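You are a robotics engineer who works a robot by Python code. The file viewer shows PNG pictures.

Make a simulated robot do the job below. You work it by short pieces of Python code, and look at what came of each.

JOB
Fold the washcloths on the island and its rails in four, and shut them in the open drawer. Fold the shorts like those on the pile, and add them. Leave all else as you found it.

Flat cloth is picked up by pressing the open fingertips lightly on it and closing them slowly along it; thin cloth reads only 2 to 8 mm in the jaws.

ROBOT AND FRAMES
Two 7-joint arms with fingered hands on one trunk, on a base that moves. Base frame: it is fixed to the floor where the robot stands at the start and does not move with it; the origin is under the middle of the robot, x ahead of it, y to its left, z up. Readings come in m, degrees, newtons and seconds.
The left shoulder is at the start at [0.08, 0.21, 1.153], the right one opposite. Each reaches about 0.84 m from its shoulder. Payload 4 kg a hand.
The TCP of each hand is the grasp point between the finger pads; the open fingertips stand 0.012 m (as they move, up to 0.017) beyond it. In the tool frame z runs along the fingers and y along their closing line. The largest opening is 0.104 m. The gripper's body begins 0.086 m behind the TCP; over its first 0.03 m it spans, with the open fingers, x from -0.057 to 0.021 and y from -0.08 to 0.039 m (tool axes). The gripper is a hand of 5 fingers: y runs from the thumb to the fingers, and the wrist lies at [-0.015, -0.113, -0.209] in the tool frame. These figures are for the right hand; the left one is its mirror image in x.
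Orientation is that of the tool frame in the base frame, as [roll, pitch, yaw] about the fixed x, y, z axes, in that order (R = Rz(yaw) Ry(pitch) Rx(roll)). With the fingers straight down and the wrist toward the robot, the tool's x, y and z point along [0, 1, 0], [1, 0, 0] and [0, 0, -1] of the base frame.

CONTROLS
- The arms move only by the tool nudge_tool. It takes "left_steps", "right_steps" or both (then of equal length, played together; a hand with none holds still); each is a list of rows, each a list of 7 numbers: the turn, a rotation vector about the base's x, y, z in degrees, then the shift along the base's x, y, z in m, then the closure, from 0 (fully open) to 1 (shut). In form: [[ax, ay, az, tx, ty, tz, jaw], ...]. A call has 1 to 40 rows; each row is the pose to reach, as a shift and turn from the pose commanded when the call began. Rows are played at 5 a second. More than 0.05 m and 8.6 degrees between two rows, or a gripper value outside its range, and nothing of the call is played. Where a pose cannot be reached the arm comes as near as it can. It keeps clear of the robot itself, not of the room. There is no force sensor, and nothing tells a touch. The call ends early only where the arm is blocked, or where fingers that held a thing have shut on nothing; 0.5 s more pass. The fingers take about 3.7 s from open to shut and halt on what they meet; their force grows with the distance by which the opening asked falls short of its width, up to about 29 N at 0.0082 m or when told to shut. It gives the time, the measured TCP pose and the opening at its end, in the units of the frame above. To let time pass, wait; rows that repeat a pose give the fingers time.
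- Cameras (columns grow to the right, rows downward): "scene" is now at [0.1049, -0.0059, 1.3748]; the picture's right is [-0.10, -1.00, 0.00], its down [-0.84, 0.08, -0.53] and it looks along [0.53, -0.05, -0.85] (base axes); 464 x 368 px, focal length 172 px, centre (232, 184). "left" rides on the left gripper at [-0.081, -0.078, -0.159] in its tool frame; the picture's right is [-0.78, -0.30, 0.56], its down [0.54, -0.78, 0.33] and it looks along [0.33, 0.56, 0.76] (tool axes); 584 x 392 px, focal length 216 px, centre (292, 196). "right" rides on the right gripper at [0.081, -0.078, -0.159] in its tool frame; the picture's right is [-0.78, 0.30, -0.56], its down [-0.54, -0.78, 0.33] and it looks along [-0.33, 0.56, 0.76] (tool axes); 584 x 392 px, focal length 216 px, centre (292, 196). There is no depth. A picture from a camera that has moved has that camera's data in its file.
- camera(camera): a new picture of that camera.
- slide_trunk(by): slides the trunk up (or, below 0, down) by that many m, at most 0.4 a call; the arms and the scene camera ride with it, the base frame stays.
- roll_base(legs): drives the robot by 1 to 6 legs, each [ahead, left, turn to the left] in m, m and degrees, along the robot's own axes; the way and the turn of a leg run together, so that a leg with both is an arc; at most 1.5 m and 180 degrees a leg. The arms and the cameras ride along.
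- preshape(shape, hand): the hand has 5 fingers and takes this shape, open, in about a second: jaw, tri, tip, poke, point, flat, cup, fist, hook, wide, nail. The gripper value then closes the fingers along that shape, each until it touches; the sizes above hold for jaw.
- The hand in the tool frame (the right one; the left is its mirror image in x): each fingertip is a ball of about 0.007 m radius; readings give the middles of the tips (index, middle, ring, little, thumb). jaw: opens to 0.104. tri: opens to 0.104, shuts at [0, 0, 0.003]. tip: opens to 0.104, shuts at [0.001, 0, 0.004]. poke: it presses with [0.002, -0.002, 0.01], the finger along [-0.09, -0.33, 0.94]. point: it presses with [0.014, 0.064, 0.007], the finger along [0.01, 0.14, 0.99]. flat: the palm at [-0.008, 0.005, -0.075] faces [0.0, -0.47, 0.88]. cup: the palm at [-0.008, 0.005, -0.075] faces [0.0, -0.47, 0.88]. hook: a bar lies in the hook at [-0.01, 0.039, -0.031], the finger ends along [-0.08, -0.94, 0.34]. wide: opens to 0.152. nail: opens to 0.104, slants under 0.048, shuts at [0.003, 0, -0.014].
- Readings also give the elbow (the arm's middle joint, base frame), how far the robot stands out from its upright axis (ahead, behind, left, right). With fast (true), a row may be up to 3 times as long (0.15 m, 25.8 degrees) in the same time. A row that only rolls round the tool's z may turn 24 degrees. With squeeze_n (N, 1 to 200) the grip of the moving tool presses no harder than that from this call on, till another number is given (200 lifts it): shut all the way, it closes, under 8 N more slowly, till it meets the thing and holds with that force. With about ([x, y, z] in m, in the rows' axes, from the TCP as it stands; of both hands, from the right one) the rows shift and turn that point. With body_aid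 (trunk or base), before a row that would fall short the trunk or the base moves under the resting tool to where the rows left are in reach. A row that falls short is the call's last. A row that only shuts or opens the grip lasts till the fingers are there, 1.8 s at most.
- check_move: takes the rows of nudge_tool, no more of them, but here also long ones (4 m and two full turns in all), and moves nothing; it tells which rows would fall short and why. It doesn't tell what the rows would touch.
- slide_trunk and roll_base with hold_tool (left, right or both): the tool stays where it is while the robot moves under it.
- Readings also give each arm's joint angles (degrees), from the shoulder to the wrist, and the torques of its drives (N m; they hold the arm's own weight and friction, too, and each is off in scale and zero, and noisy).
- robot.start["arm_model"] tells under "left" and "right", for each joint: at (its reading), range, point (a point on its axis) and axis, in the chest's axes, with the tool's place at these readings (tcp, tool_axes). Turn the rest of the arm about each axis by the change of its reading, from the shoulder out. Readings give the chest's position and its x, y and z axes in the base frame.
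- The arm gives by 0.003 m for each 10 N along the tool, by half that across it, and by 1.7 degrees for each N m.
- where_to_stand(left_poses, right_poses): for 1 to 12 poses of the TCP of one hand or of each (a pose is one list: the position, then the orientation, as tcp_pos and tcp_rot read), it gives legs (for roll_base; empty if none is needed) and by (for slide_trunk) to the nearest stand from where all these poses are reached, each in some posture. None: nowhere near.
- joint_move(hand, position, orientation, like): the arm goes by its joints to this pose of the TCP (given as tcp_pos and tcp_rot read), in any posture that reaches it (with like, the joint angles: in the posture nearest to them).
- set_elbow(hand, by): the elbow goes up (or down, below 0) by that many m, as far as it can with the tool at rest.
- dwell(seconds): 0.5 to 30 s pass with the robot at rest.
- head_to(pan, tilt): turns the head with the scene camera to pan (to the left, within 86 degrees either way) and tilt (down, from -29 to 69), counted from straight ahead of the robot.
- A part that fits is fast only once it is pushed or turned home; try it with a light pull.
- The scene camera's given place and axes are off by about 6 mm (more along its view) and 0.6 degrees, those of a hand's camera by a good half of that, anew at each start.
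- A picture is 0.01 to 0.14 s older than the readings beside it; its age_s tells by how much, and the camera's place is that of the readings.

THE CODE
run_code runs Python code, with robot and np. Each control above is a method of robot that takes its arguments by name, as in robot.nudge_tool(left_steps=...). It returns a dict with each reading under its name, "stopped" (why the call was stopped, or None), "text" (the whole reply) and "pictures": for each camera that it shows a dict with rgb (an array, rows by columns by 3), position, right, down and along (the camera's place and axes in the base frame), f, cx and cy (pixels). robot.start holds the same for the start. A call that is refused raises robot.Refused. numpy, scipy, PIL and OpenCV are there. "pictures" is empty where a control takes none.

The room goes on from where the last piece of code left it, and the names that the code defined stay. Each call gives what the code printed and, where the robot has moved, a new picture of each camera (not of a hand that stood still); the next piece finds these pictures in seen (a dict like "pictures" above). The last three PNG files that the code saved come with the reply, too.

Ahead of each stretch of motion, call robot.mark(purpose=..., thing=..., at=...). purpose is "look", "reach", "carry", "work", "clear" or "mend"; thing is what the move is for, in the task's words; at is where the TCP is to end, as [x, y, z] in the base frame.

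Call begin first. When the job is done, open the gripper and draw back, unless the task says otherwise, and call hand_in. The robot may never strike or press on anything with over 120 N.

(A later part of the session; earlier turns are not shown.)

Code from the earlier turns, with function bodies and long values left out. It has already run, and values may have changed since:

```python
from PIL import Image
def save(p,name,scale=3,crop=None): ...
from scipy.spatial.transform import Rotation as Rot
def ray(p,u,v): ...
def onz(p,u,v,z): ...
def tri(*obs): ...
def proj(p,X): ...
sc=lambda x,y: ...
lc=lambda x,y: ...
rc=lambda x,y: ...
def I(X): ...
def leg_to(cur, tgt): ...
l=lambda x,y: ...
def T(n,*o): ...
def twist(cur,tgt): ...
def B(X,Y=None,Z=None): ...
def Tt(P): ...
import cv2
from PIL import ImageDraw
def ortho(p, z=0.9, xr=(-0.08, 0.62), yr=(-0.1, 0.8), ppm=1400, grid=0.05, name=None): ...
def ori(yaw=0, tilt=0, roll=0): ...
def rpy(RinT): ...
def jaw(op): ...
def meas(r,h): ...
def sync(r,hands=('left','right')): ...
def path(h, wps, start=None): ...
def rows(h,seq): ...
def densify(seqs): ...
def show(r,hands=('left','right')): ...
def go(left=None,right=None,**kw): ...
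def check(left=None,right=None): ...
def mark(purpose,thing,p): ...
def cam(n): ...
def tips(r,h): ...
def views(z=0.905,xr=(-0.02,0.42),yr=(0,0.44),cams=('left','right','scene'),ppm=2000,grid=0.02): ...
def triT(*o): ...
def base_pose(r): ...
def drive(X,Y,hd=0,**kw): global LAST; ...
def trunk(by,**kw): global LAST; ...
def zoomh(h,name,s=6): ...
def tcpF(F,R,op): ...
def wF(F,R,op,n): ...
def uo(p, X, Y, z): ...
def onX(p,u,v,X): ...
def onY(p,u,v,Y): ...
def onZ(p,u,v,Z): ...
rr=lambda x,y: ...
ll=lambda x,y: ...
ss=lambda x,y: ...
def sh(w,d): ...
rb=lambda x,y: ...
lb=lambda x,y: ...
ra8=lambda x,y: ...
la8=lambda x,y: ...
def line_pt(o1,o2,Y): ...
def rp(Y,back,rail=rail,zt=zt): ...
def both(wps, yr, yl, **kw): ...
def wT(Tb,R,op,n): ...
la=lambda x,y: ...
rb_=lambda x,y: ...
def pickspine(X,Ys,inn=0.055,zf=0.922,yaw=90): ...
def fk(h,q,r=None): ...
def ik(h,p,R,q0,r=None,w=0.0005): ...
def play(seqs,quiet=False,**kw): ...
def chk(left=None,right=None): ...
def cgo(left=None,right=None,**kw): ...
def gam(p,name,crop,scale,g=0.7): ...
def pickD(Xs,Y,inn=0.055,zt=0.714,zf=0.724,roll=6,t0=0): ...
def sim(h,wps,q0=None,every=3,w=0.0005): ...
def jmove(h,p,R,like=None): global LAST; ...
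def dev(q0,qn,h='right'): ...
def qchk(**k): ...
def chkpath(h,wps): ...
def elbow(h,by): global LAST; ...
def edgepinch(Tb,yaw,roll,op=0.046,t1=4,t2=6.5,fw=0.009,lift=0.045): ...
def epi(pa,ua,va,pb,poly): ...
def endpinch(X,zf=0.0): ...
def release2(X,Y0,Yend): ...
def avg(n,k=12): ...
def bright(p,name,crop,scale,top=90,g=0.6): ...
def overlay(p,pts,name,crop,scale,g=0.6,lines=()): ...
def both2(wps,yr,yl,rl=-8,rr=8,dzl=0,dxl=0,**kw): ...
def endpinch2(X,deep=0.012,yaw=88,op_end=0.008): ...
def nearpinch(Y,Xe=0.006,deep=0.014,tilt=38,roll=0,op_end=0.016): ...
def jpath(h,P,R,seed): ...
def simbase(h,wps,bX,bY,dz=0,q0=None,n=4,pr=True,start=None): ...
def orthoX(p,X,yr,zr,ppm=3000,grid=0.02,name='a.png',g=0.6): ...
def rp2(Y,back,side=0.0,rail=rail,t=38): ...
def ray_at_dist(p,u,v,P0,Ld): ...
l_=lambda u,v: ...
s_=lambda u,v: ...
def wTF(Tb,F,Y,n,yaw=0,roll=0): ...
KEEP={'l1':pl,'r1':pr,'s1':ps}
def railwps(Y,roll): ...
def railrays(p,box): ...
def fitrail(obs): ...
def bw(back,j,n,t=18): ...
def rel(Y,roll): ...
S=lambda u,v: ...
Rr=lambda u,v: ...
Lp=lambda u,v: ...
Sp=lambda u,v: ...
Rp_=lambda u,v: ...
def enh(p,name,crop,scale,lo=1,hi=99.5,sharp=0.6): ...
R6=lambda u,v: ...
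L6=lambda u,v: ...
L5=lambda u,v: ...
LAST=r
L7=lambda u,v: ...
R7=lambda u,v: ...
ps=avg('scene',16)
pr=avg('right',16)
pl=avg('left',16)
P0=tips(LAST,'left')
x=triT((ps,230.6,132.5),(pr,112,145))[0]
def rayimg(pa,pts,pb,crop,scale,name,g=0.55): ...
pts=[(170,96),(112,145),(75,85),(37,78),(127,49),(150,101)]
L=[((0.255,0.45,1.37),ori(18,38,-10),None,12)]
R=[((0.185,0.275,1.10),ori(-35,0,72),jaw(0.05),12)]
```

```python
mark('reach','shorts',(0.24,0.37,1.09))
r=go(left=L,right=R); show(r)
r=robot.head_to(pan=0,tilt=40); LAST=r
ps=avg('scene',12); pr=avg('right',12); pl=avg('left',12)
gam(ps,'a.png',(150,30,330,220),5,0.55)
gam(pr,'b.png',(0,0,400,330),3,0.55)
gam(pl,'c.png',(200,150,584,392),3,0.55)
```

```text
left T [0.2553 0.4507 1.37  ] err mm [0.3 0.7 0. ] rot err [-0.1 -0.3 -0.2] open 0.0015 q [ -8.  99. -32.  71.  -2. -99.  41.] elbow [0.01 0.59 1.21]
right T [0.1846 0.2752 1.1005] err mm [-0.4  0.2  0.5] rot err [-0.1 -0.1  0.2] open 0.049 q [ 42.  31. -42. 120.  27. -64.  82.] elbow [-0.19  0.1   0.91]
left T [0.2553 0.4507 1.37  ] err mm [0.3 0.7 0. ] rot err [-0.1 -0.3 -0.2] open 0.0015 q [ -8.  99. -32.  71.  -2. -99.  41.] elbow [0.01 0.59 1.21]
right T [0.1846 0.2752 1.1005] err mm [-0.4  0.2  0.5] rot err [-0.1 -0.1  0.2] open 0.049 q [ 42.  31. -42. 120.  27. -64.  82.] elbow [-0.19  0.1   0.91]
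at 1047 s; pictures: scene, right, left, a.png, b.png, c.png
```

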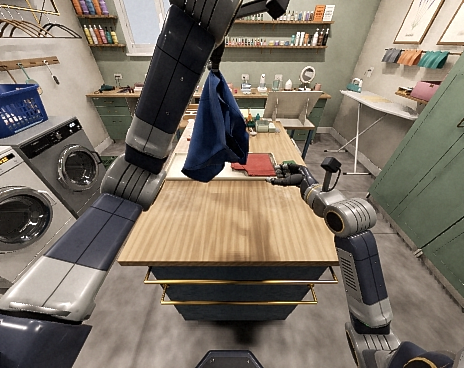

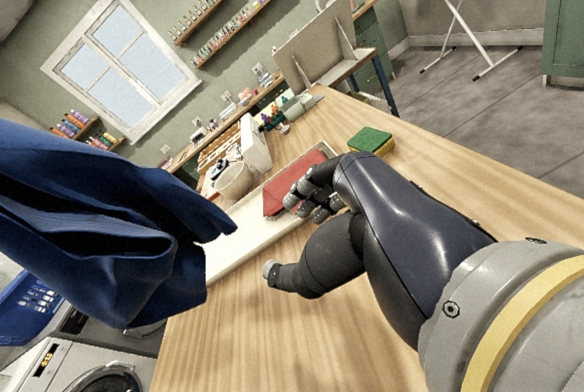

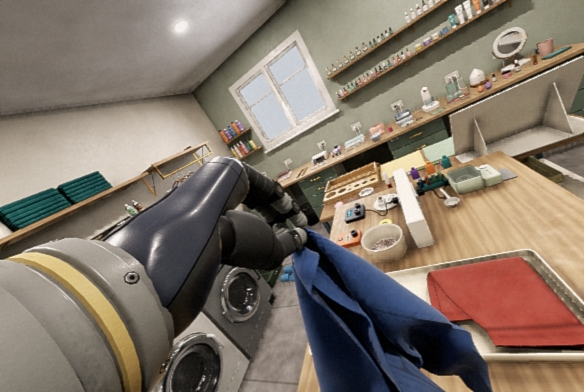

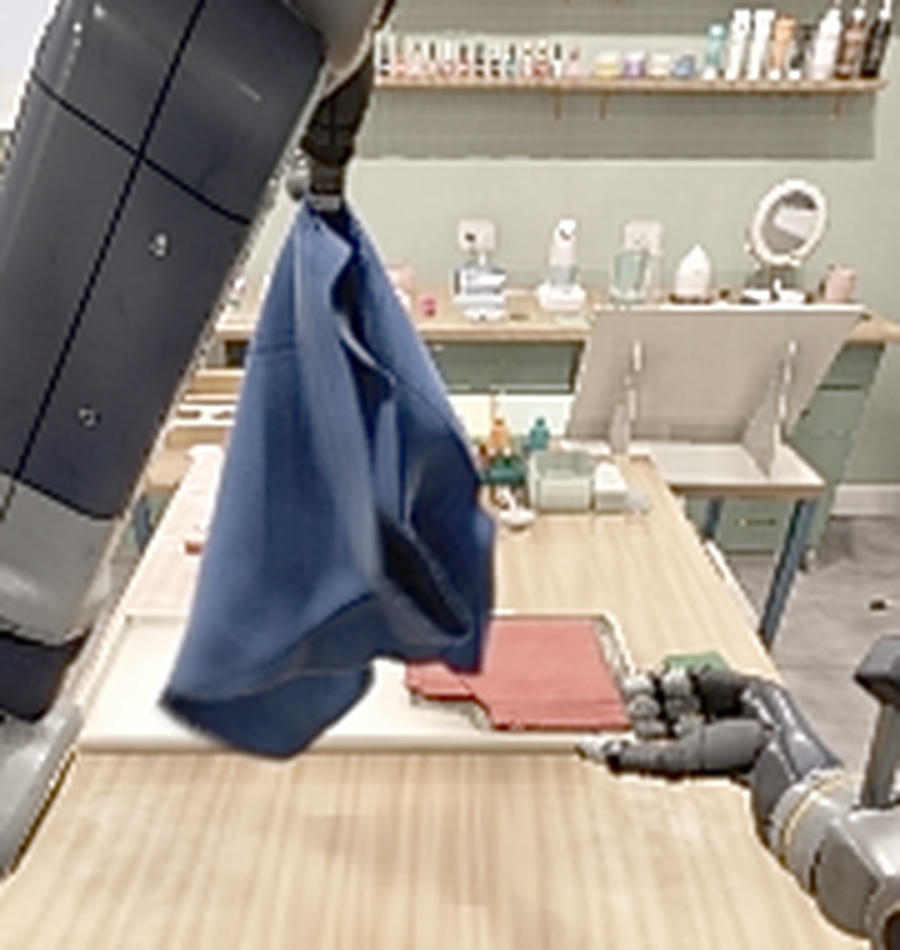

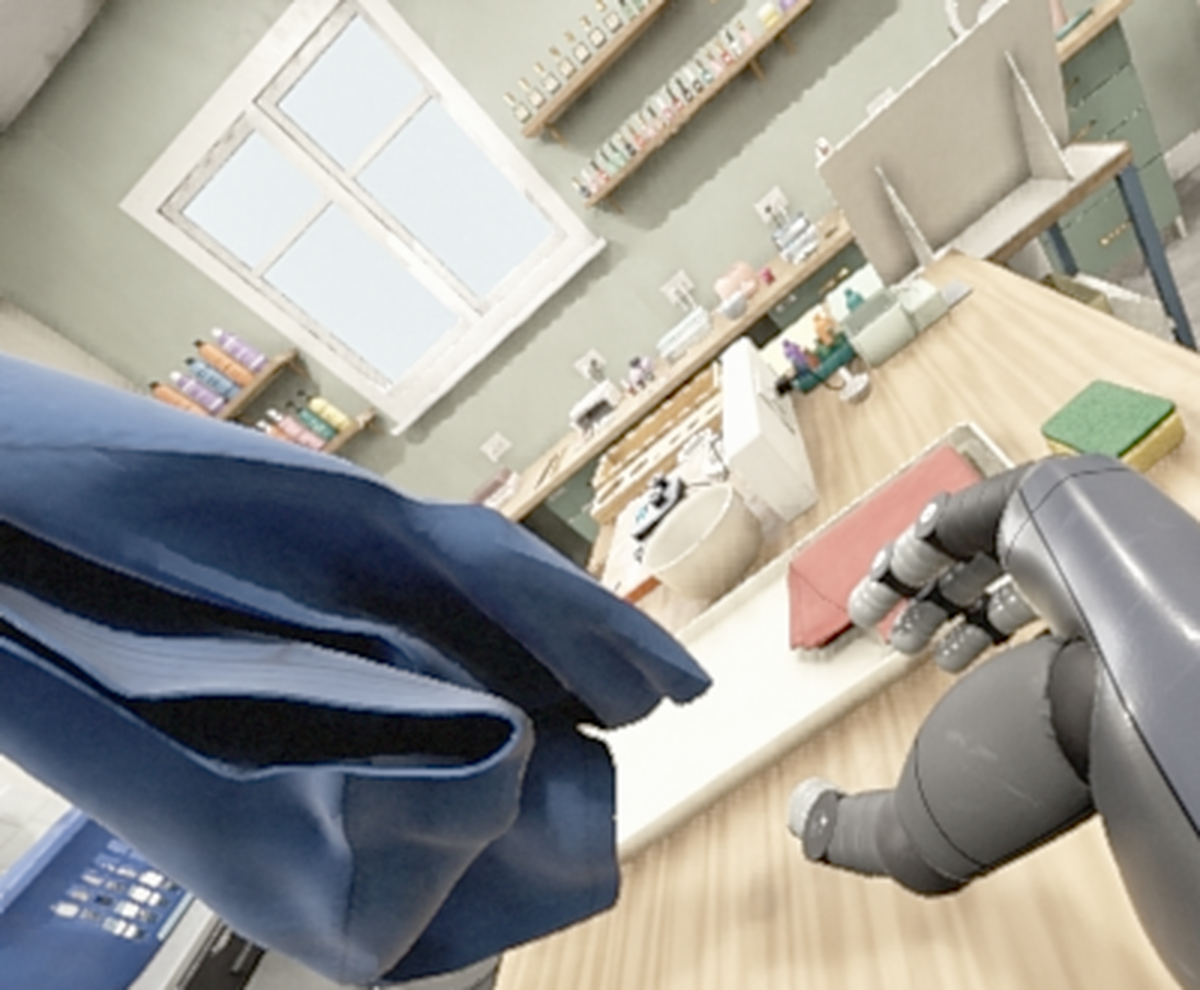

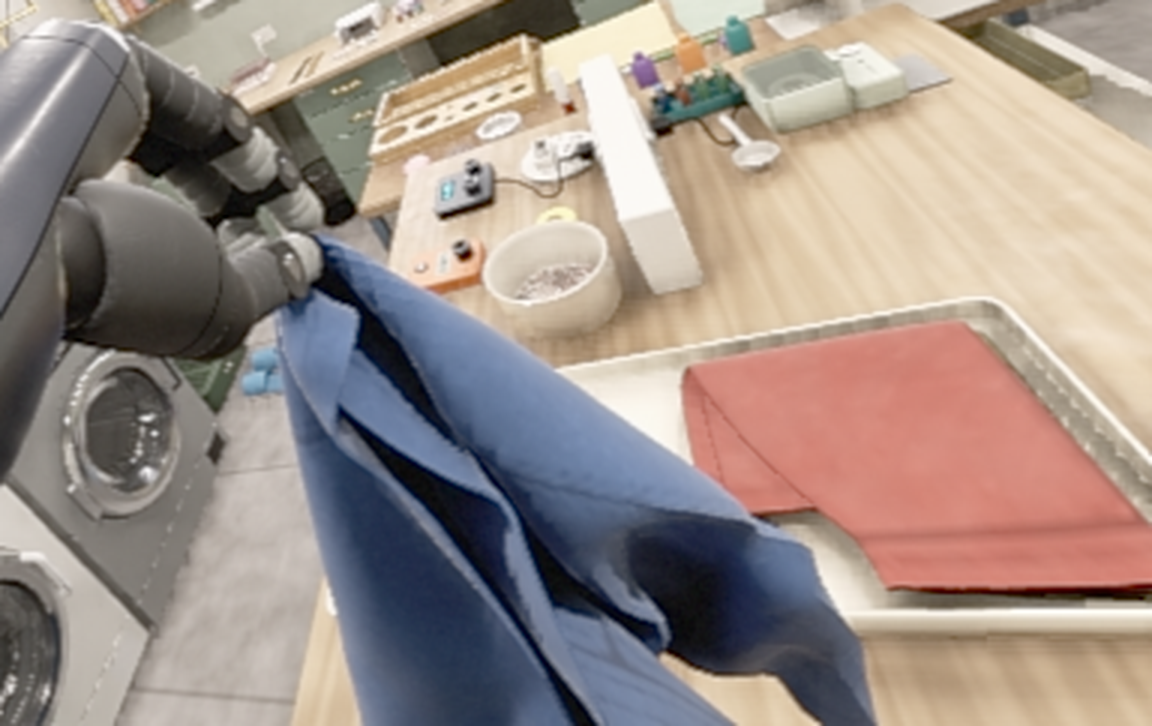

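```python
ps=avg('scene',30); pr=avg('right',30); pl=avg('left',30)
KEEP['s9'],KEEP['r9'],KEEP['l9']=ps,pr,pl
def enh2(p,name,crop,scale,k=1.0,sig=6):
    im=np.asarray(p['rgb']).astype(float)[crop[1]:crop[3],crop[0]:crop[2]]
    m=((im[...,2]>im[...,0]*1.25)|(im.sum(2)<40)).astype(float)
    g=np.log(im[...,2]*0.6+im[...,1]*0.4+4)
    lo=cv2.GaussianBlur(g*m,(0,0),sig)/(cv2.GaussianBlur(m,(0,0),sig)+1e-6)
    o=0.55+k*(g-lo)+0.16*(lo-np.median(g[m>0]))
    o=cv2.resize(np.clip(o,0,1),None,fx=scale,fy=scale,interpolation=cv2.INTER_CUBIC)
    mm=cv2.resize(m,None,fx=scale,fy=scale,interpolation=cv2.INTER_LINEAR)[...,None]
    bg=cv2.resize(im,None,fx=scale,fy=scale,interpolation=cv2.INTER_CUBIC)
    out=mm*(np.clip(o,0,1)[...,None]*np.array([215,230,255]))+(1-mm)*bg
    Image.fromarray(np.clip(out,0,255).astype('uint8')).save(name)
enh2(pr,'a.png',(0,110,250,350),5,k=1.1,sig=5)
enh2(pl,'b.png',(285,220,500,392),5.5,k=1.1,sig=5)
enh2(ps,'c.png',(175,62,260,188),9,k=1.0,sig=3)
```

```text
at 1047 s; pictures: a.png, b.png, c.png
```

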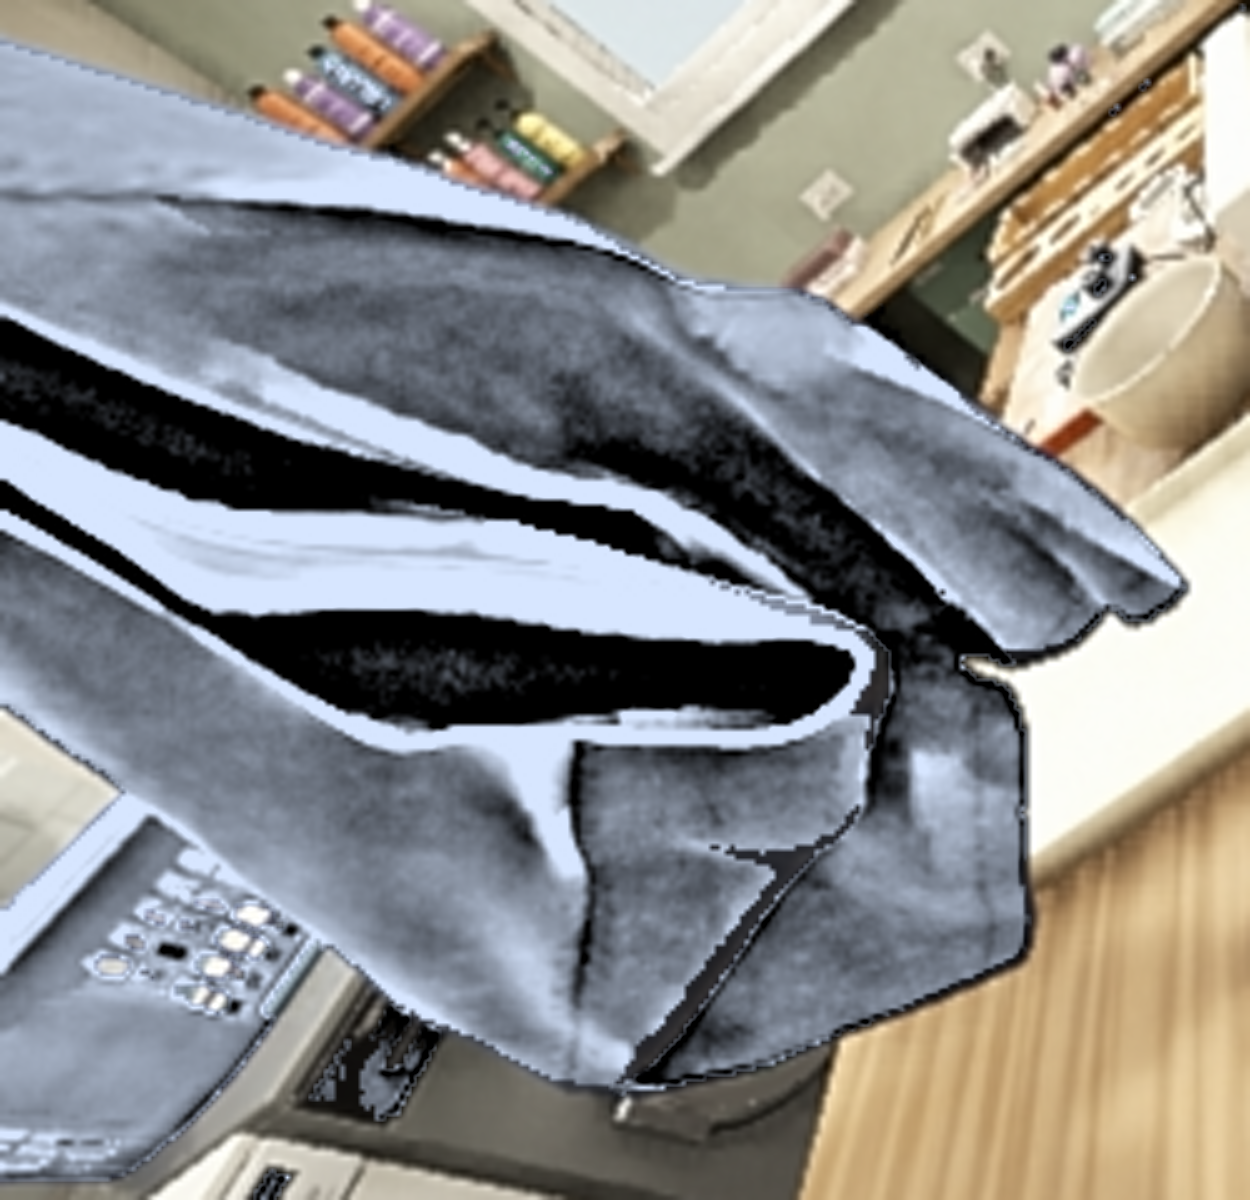

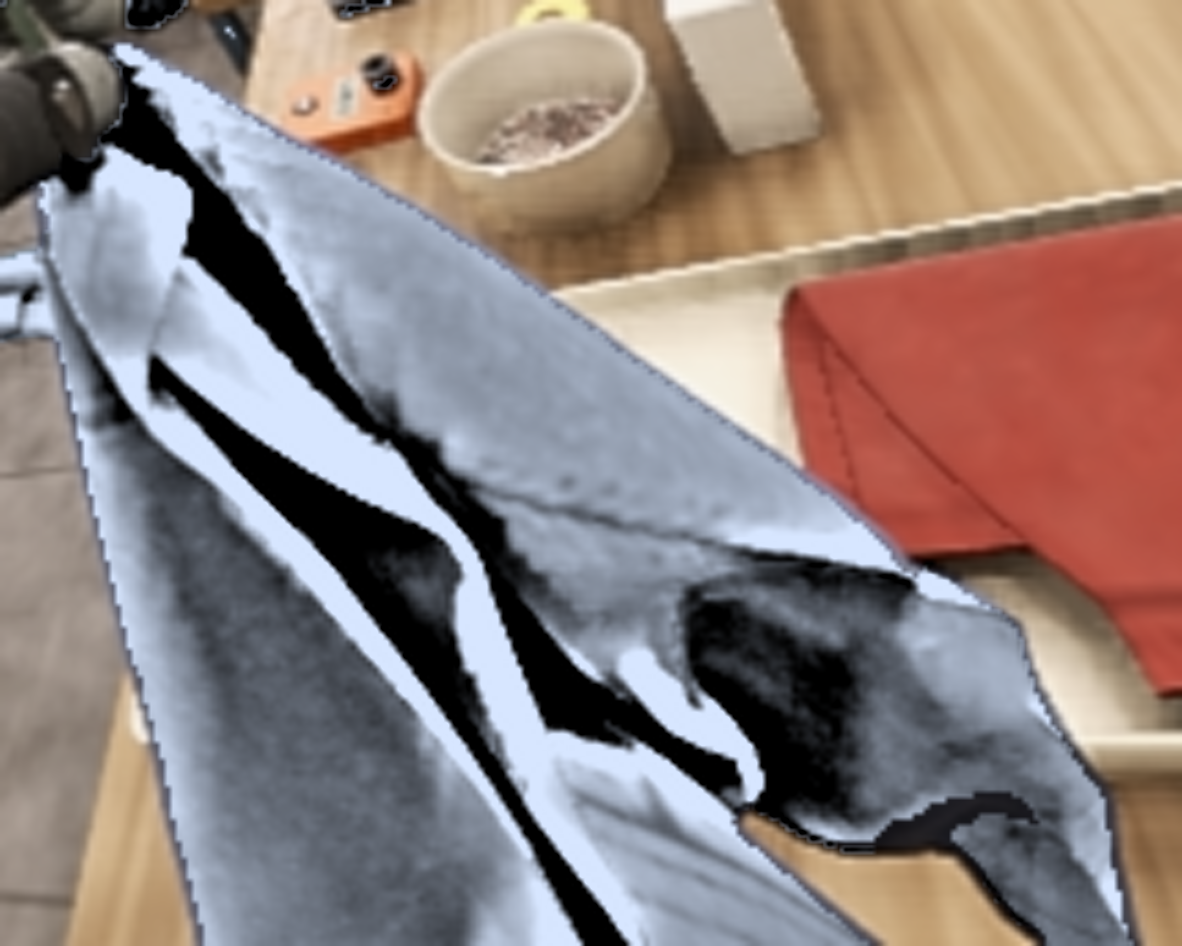

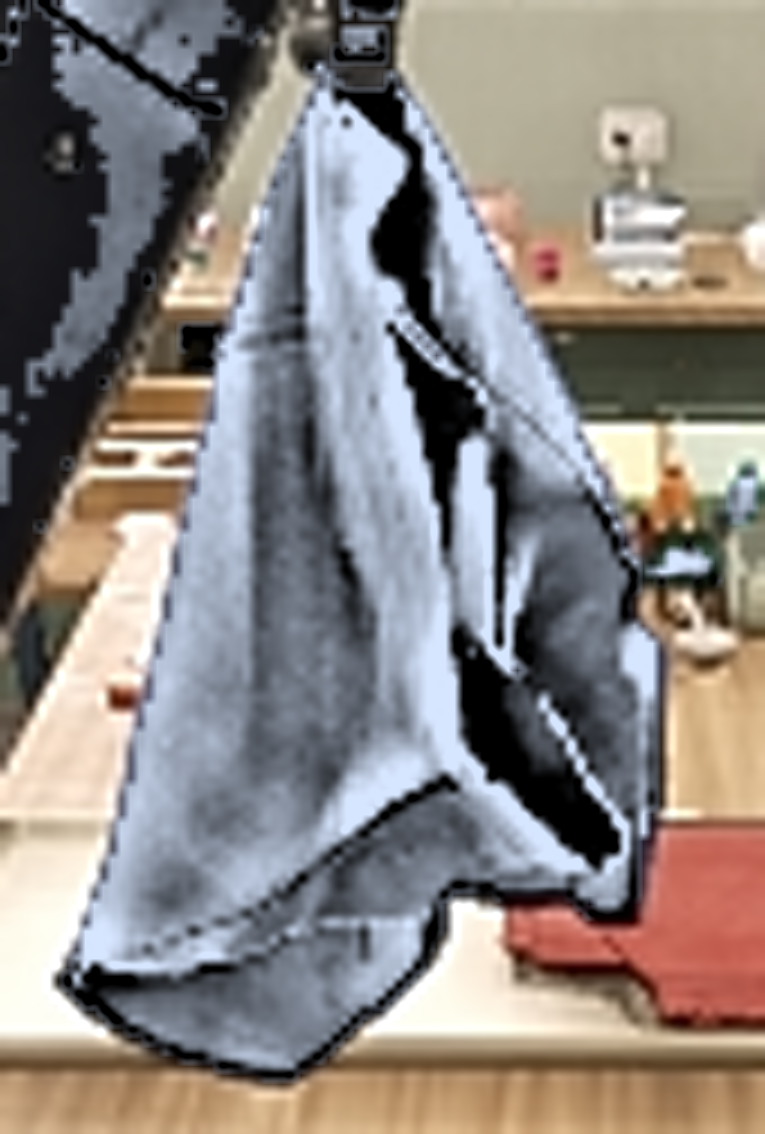

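```python
print('tip',triT((pr,237,227),(ps,246,164)))
print('tip2',triT((pr,227,234),(ps,241.5,164)))
print('Btrue',triT((pr,115,258),(ps,225.5,148.5)))
print('U',triT((pr,175,242),(ps,243.5,157)))
print('seam1 top',triT((pl,365,317),(ps,228.5,106)))
print('shoulder',triT((pr,162,168),(pl,470.5,334)),triT((pr,162,168),(ps,248.5,133)))
print('dent',triT((pr,138,167),(pl,452,325)))
print('leg2',triT((pr,206,301),(ps,207,182)),triT((pr,205,255),(ps,224.5,166)))
gam(pr,'a.png',(120,150,260,270),8,0.5)
gam(KEEP['r8'],'b.png',(70,0,190,160),7,0.6)
gam(ps,'c.png',(215,100,275,175),13,0.45)
```

```text
tip (array([0.282, 0.36 , 1.076]), [0.001, 0.001])
tip2 (array([0.28 , 0.377, 1.078]), [0.001, 0.001])
Btrue (array([0.22 , 0.431, 1.17 ]), [0.0008, 0.0008])
U (array([0.217, 0.376, 1.145]), [0.001, 0.001])
seam1 top (array([0.233, 0.42 , 1.289]), [0.0003, 0.0003])
shoulder (array([0.274, 0.353, 1.196]), [0.0002, 0.0002]) (array([0.282, 0.358, 1.194]), [0.0008, 0.0008])
dent (array([0.272, 0.366, 1.212]), [0.0014, 0.0014])
leg2 (array([0.279, 0.51 , 0.993]), [0.0003, 0.0003]) (array([0.293, 0.44 , 1.061]), [0.0017, 0.0017])
at 1047 s; pictures: a.png, b.png, c.png
```

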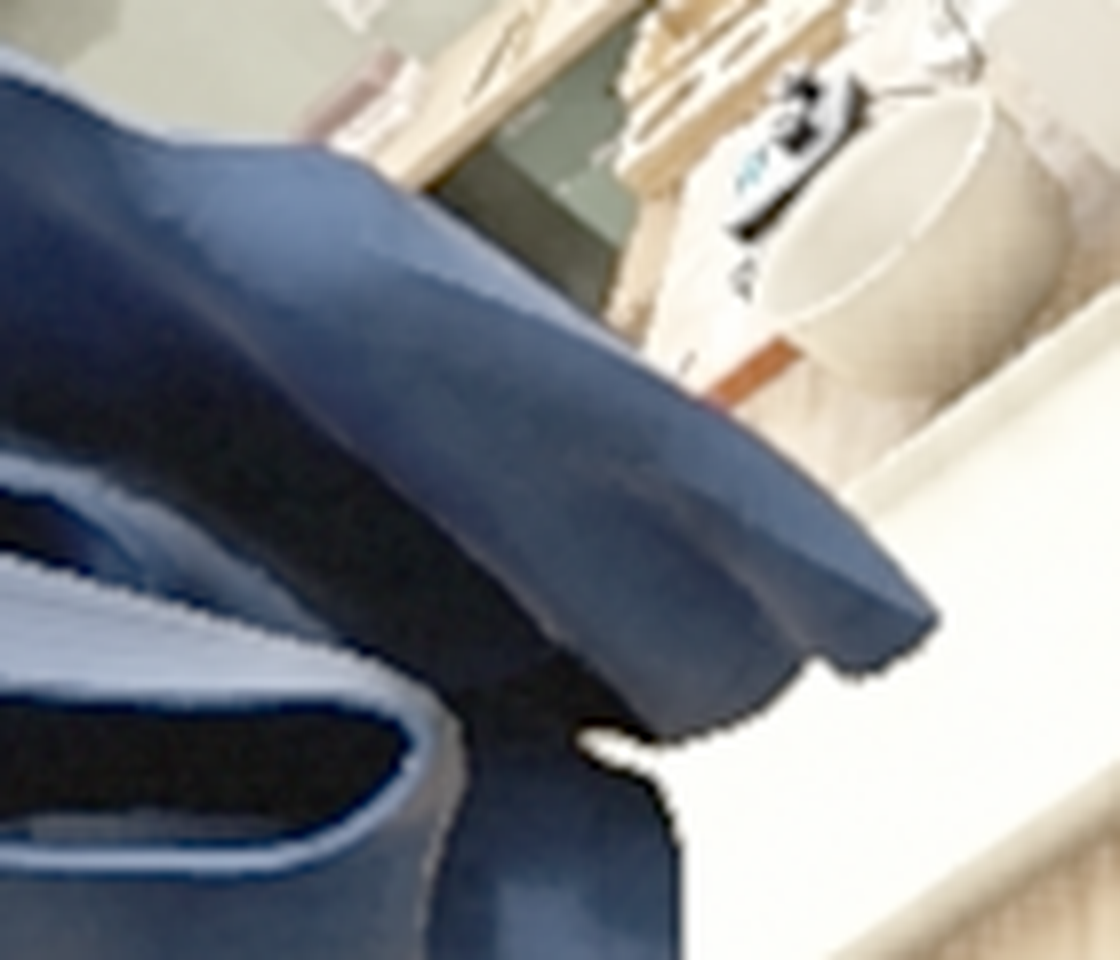

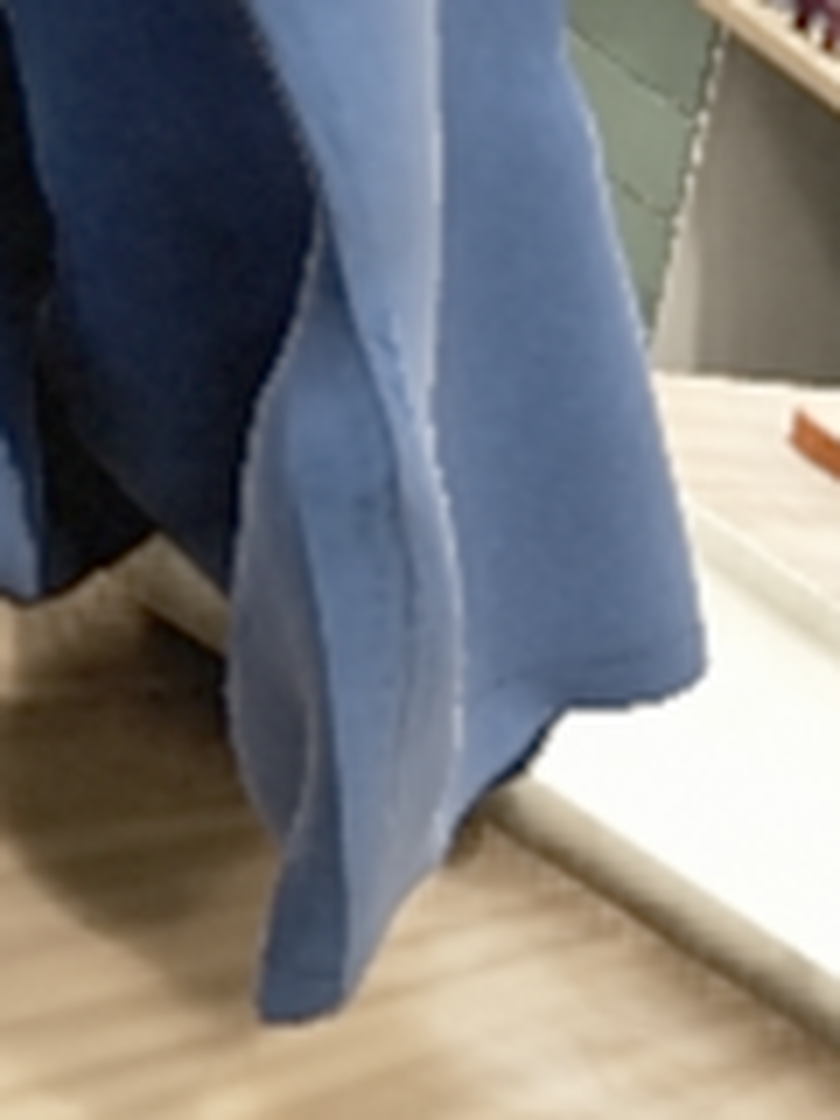

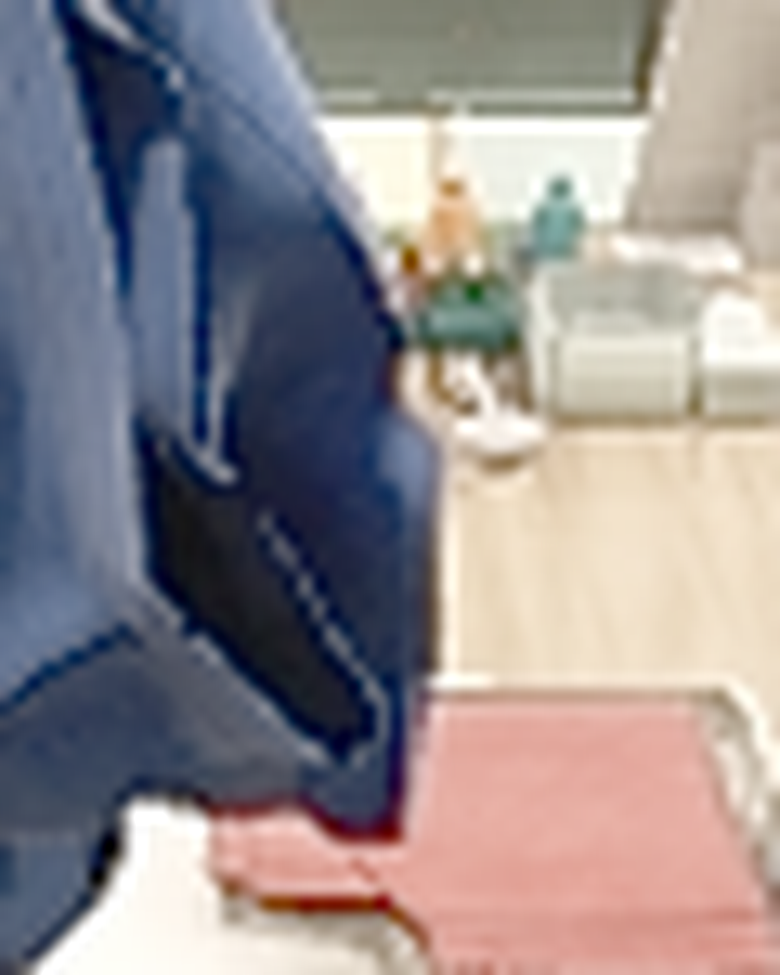

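```python
r8=KEEP['r8']
Rz=Rot.from_euler('z',13,degrees=True)
for (u,v),z in [((70+262/7,1020/7),0.953),((70+345/7,1005/7),0.953),((70+385/7,930/7),0.958),((70+440/7,860/7),0.963),((70+500/7,770/7),0.975),((70+560/7,710/7),0.987),((70+700/7,670/7),1.002)]:
    x=onZ(r8,u,v,z); print(x.round(3), (Rz.apply(x-[0.27,0.491,1.245])+[0.255,0.451,1.37]).round(3))
for u,v in [(222,232),(212,240),(201,243),(193,242)]:
    print((u,v),epi(pr,u,v,pl,[(420,368),(430,373),(445,375),(457,374),(466,384),(474,392)]))
Rg=ori(-35,0,88)
R=[((0.268,0.337,1.098),Rg,jaw(0.06),7)]
sim('right',R+[((0.297,0.376,1.096),Rg,None,4)],every=3)
```

```text
[0.234 0.417 0.953] [0.237 0.371 1.078]
[0.25  0.415 0.953] [0.252 0.372 1.078]
[0.27  0.426 0.958] [0.269 0.387 1.083]
[0.293 0.436 0.963] [0.29  0.402 1.088]
[0.318 0.445 0.975] [0.312 0.417 1.1  ]
[0.335 0.447 0.987] [0.328 0.422 1.112]
[0.363 0.436 1.002] [0.358 0.418 1.127]
(222, 232) (array([0.298, 0.391, 1.076]), 0.0)
(212, 240) (array([0.299, 0.413, 1.074]), 0.0)
(201, 243) (array([0.301, 0.429, 1.08 ]), 0.0009)
(193, 242) (array([0.293, 0.427, 1.095]), 0.002)
[0.21 0.29 1.1 ] [ 38.  29. -42. 114.  23. -52.  85.] 0.0 elb [-0.19  0.11  0.91] wr [-0.    0.19  1.13]
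[0.26 0.33 1.1 ] [ 28.  31. -40. 103.  17. -39.  93.] 0.0 elb [-0.17  0.12  0.91] wr [0.04 0.22 1.1 ]
[0.29 0.36 1.1 ] [ 18.  34. -37.  95.   9. -34. 101.] 0.0 elb [-0.15  0.14  0.92] wr [0.07 0.25 1.09]
[0.3  0.38 1.1 ] [ 15.  36. -36.  92.   5. -33. 104.] 0.0 elb [-0.14  0.15  0.92] wr [0.08 0.27 1.09]
at 1047 s; pictures: none, as the robot has not moved
```

```python
Rg=ori(-30,0,88)
R=[((0.270,0.336,1.098),Rg,jaw(0.06),7)]
r=cgo(right=R); show(r,('right',))
ps=avg('scene',10); pr=avg('right',10); pl=avg('left',10)
gam(pr,'a.png',(170,130,370,310),6,0.5)
gam(ps,'b.png',(205,110,305,195),10,0.45)
gam(pl,'c.png',(380,270,584,392),5,0.5)
print(tips(r,'right').round(3))
```

```text
right T [0.2707 0.3363 1.098 ] err mm [0.7 0.3 0. ] rot err [-0.2  0.  -0.2] open 0.0587 q [ 29.  34. -42.  98.  28. -34.  86.] elbow [-0.16  0.11  0.92]
right T [0.2707 0.3363 1.098 ] err mm [0.7 0.3 0. ] rot err [-0.2  0.  -0.2] open 0.0587 q [ 29.  34. -42.  98.  28. -34.  86.] elbow [-0.16  0.11  0.92]
[[0.304 0.322 1.105]
 [0.305 0.321 1.087]
 [0.302 0.318 1.07 ]
 [0.297 0.306 1.055]
 [0.239 0.357 1.098]]
at 1049 s; pictures: scene, right, a.png, b.png, c.png
```

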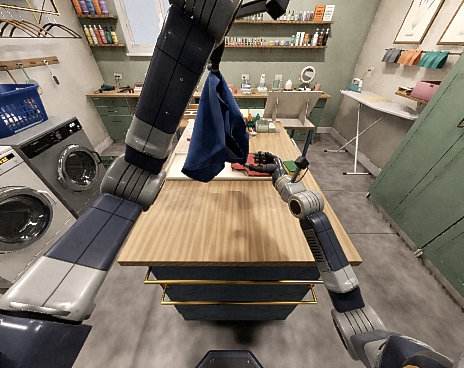

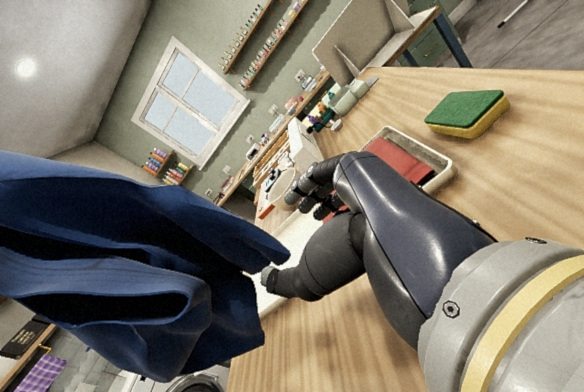

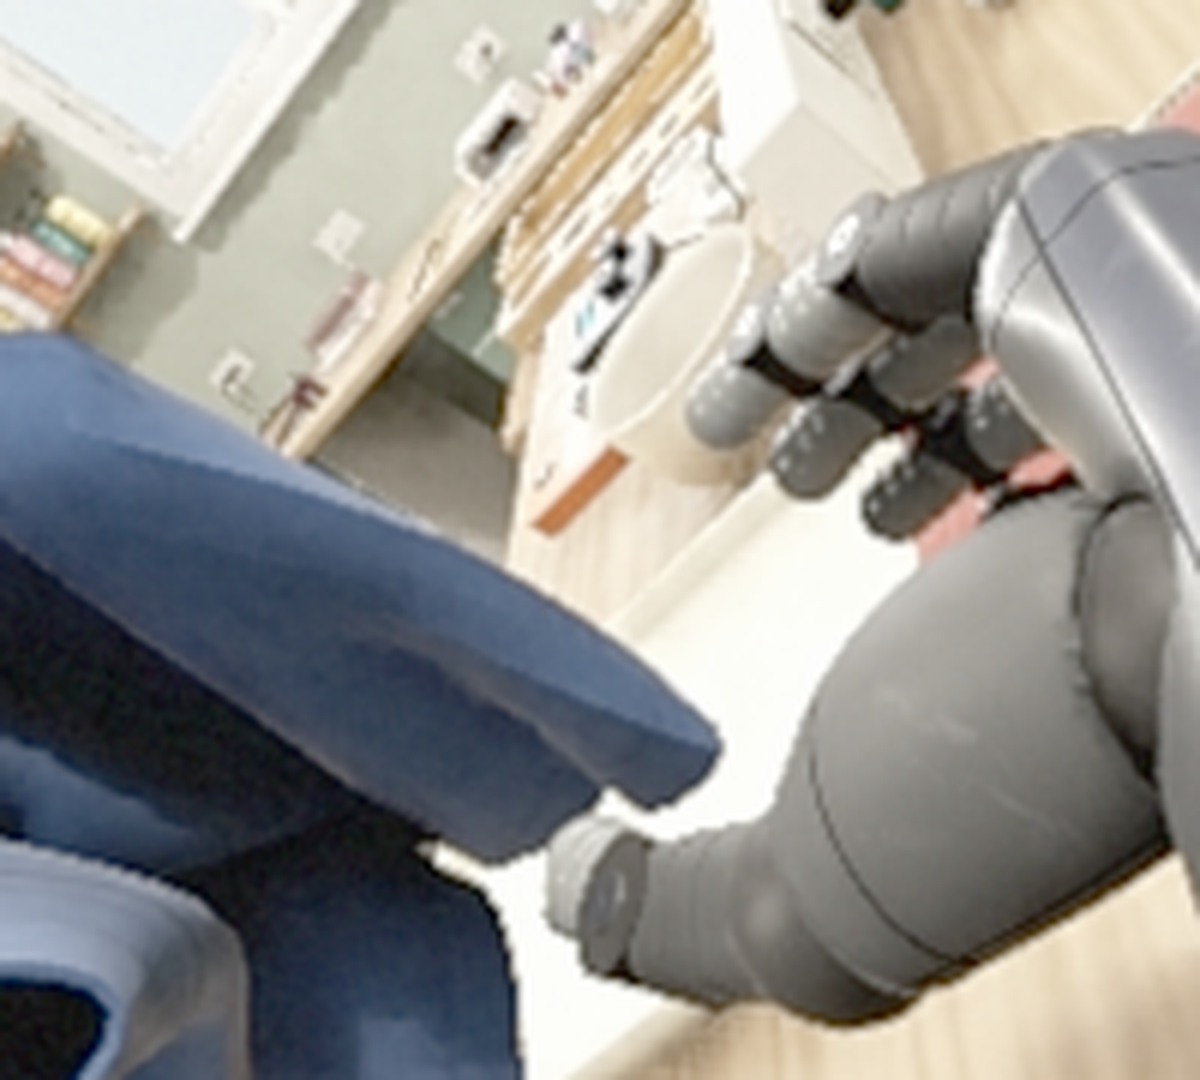

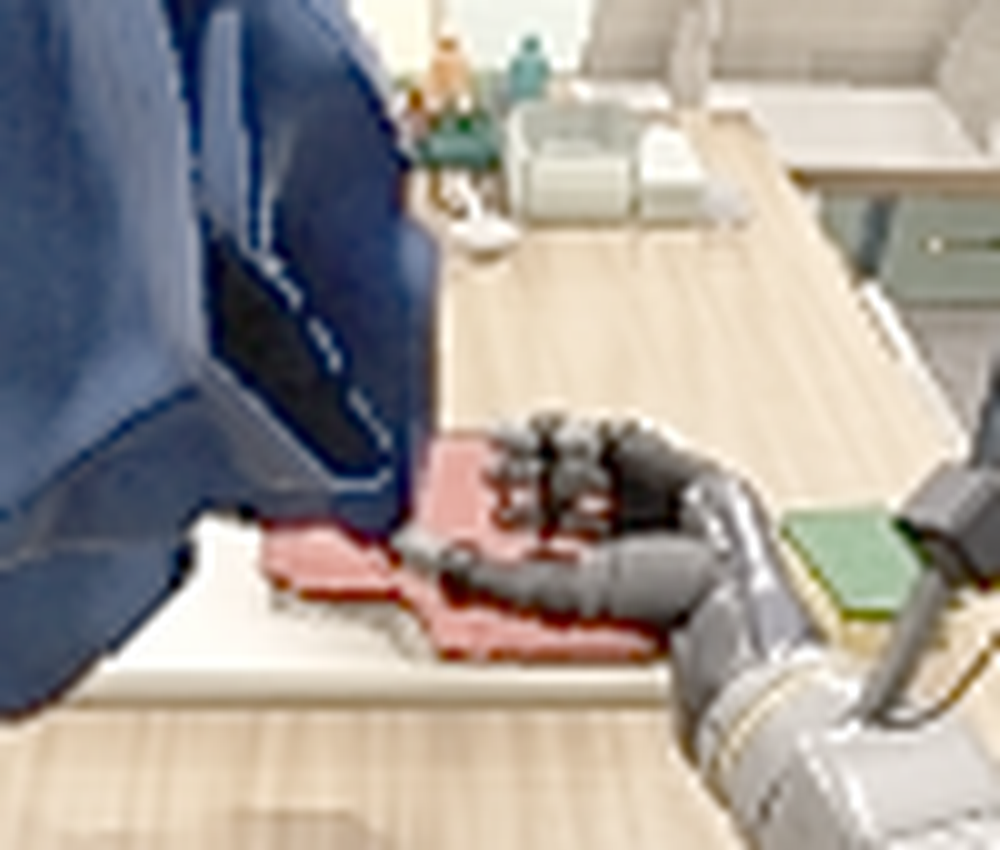

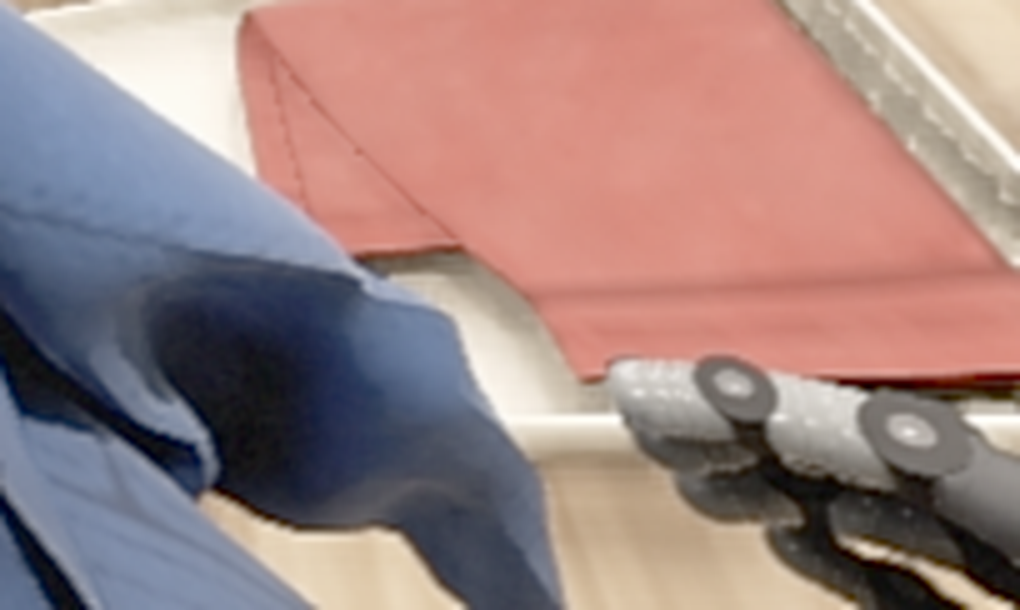

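```python
r9=KEEP['r9']
print('tip',triT((pr,290,254.7),(r9,237.3,227.5)),triT((pr,290,254.7),(r9,237.3,227.5),(ps,246,164)))
print('tip2',triT((pr,278.7,264.7),(r9,227.5,235)),triT((pr,278.7,264.7),(r9,227.5,235),(ps,241.5,164)))
print('notch',triT((pr,271,261.5),(r9,222,232)))
print('ridge',epi(pr,269,247,pl,[(489,368),(490,380),(492,392)]), epi(pr,269,247,r9,[(237,227),(214,216),(205,205)]))
for t in tips(LAST,'right'): print(proj(pr,B(t)).round(1),proj(ps,B(t)).round(1),proj(pl,B(t)).round(1))
```

```text
tip (array([0.264, 0.349, 1.087]), [0.0008, 0.0008]) (array([0.281, 0.36 , 1.076]), [0.0014, 0.0013, 0.0003])
tip2 (array([0.27 , 0.371, 1.082]), [0.0008, 0.0008]) (array([0.278, 0.377, 1.078]), [0.0013, 0.0008, 0.0005])
notch (array([0.271, 0.373, 1.091]), [0.0009, 0.0009])
ridge (array([0.268, 0.357, 1.104]), 0.0003) (array([0.261, 0.351, 1.109]), 0.0001)
[292.1 200.2] [256.7 153.8] [514.4 356.2]
[306.5 208.8] [256.5 158. ] [518.7 364.9]
[321.2 217.2] [257.1 162.4] [526.8 376.4]
[340.1 219.7] [260.  166.2] [545.4 388.6]
[273.1 277. ] [248.  165.5] [506.5 431.9]
at 1049 s; pictures: none, as the robot has not moved
```

```python
mark('reach','shorts',(0.284,0.373,1.098))
r=cgo(right=[((0.283,0.372,1.098),Rg,jaw(0.046),4),((0.284,0.373,1.098),Rg,jaw(0.012),5),(None,None,1,2),(None,None,1,1)],squeeze_n=15); show(r,('right',))
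pr=avg('right',8); ps=avg('scene',8)
gam(pr,'a.png',(170,130,370,310),6,0.5)
gam(ps,'b.png',(205,110,305,195),10,0.45)
```

```text
right T [0.2839 0.373  1.0983] err mm [-0.1  0.   0.3] rot err [-0.3  0.2 -0.2] open 0.0043 q [ 20.  35. -38.  94.  19. -33.  93.] elbow [-0.14  0.13  0.92]
right T [0.2839 0.373  1.0983] err mm [-0.1  0.   0.3] rot err [-0.3  0.2 -0.2] open 0.0043 q [ 20.  35. -38.  94.  19. -33.  93.] elbow [-0.14  0.13  0.92]
at 1054 s; pictures: scene, right, a.png, b.png
```

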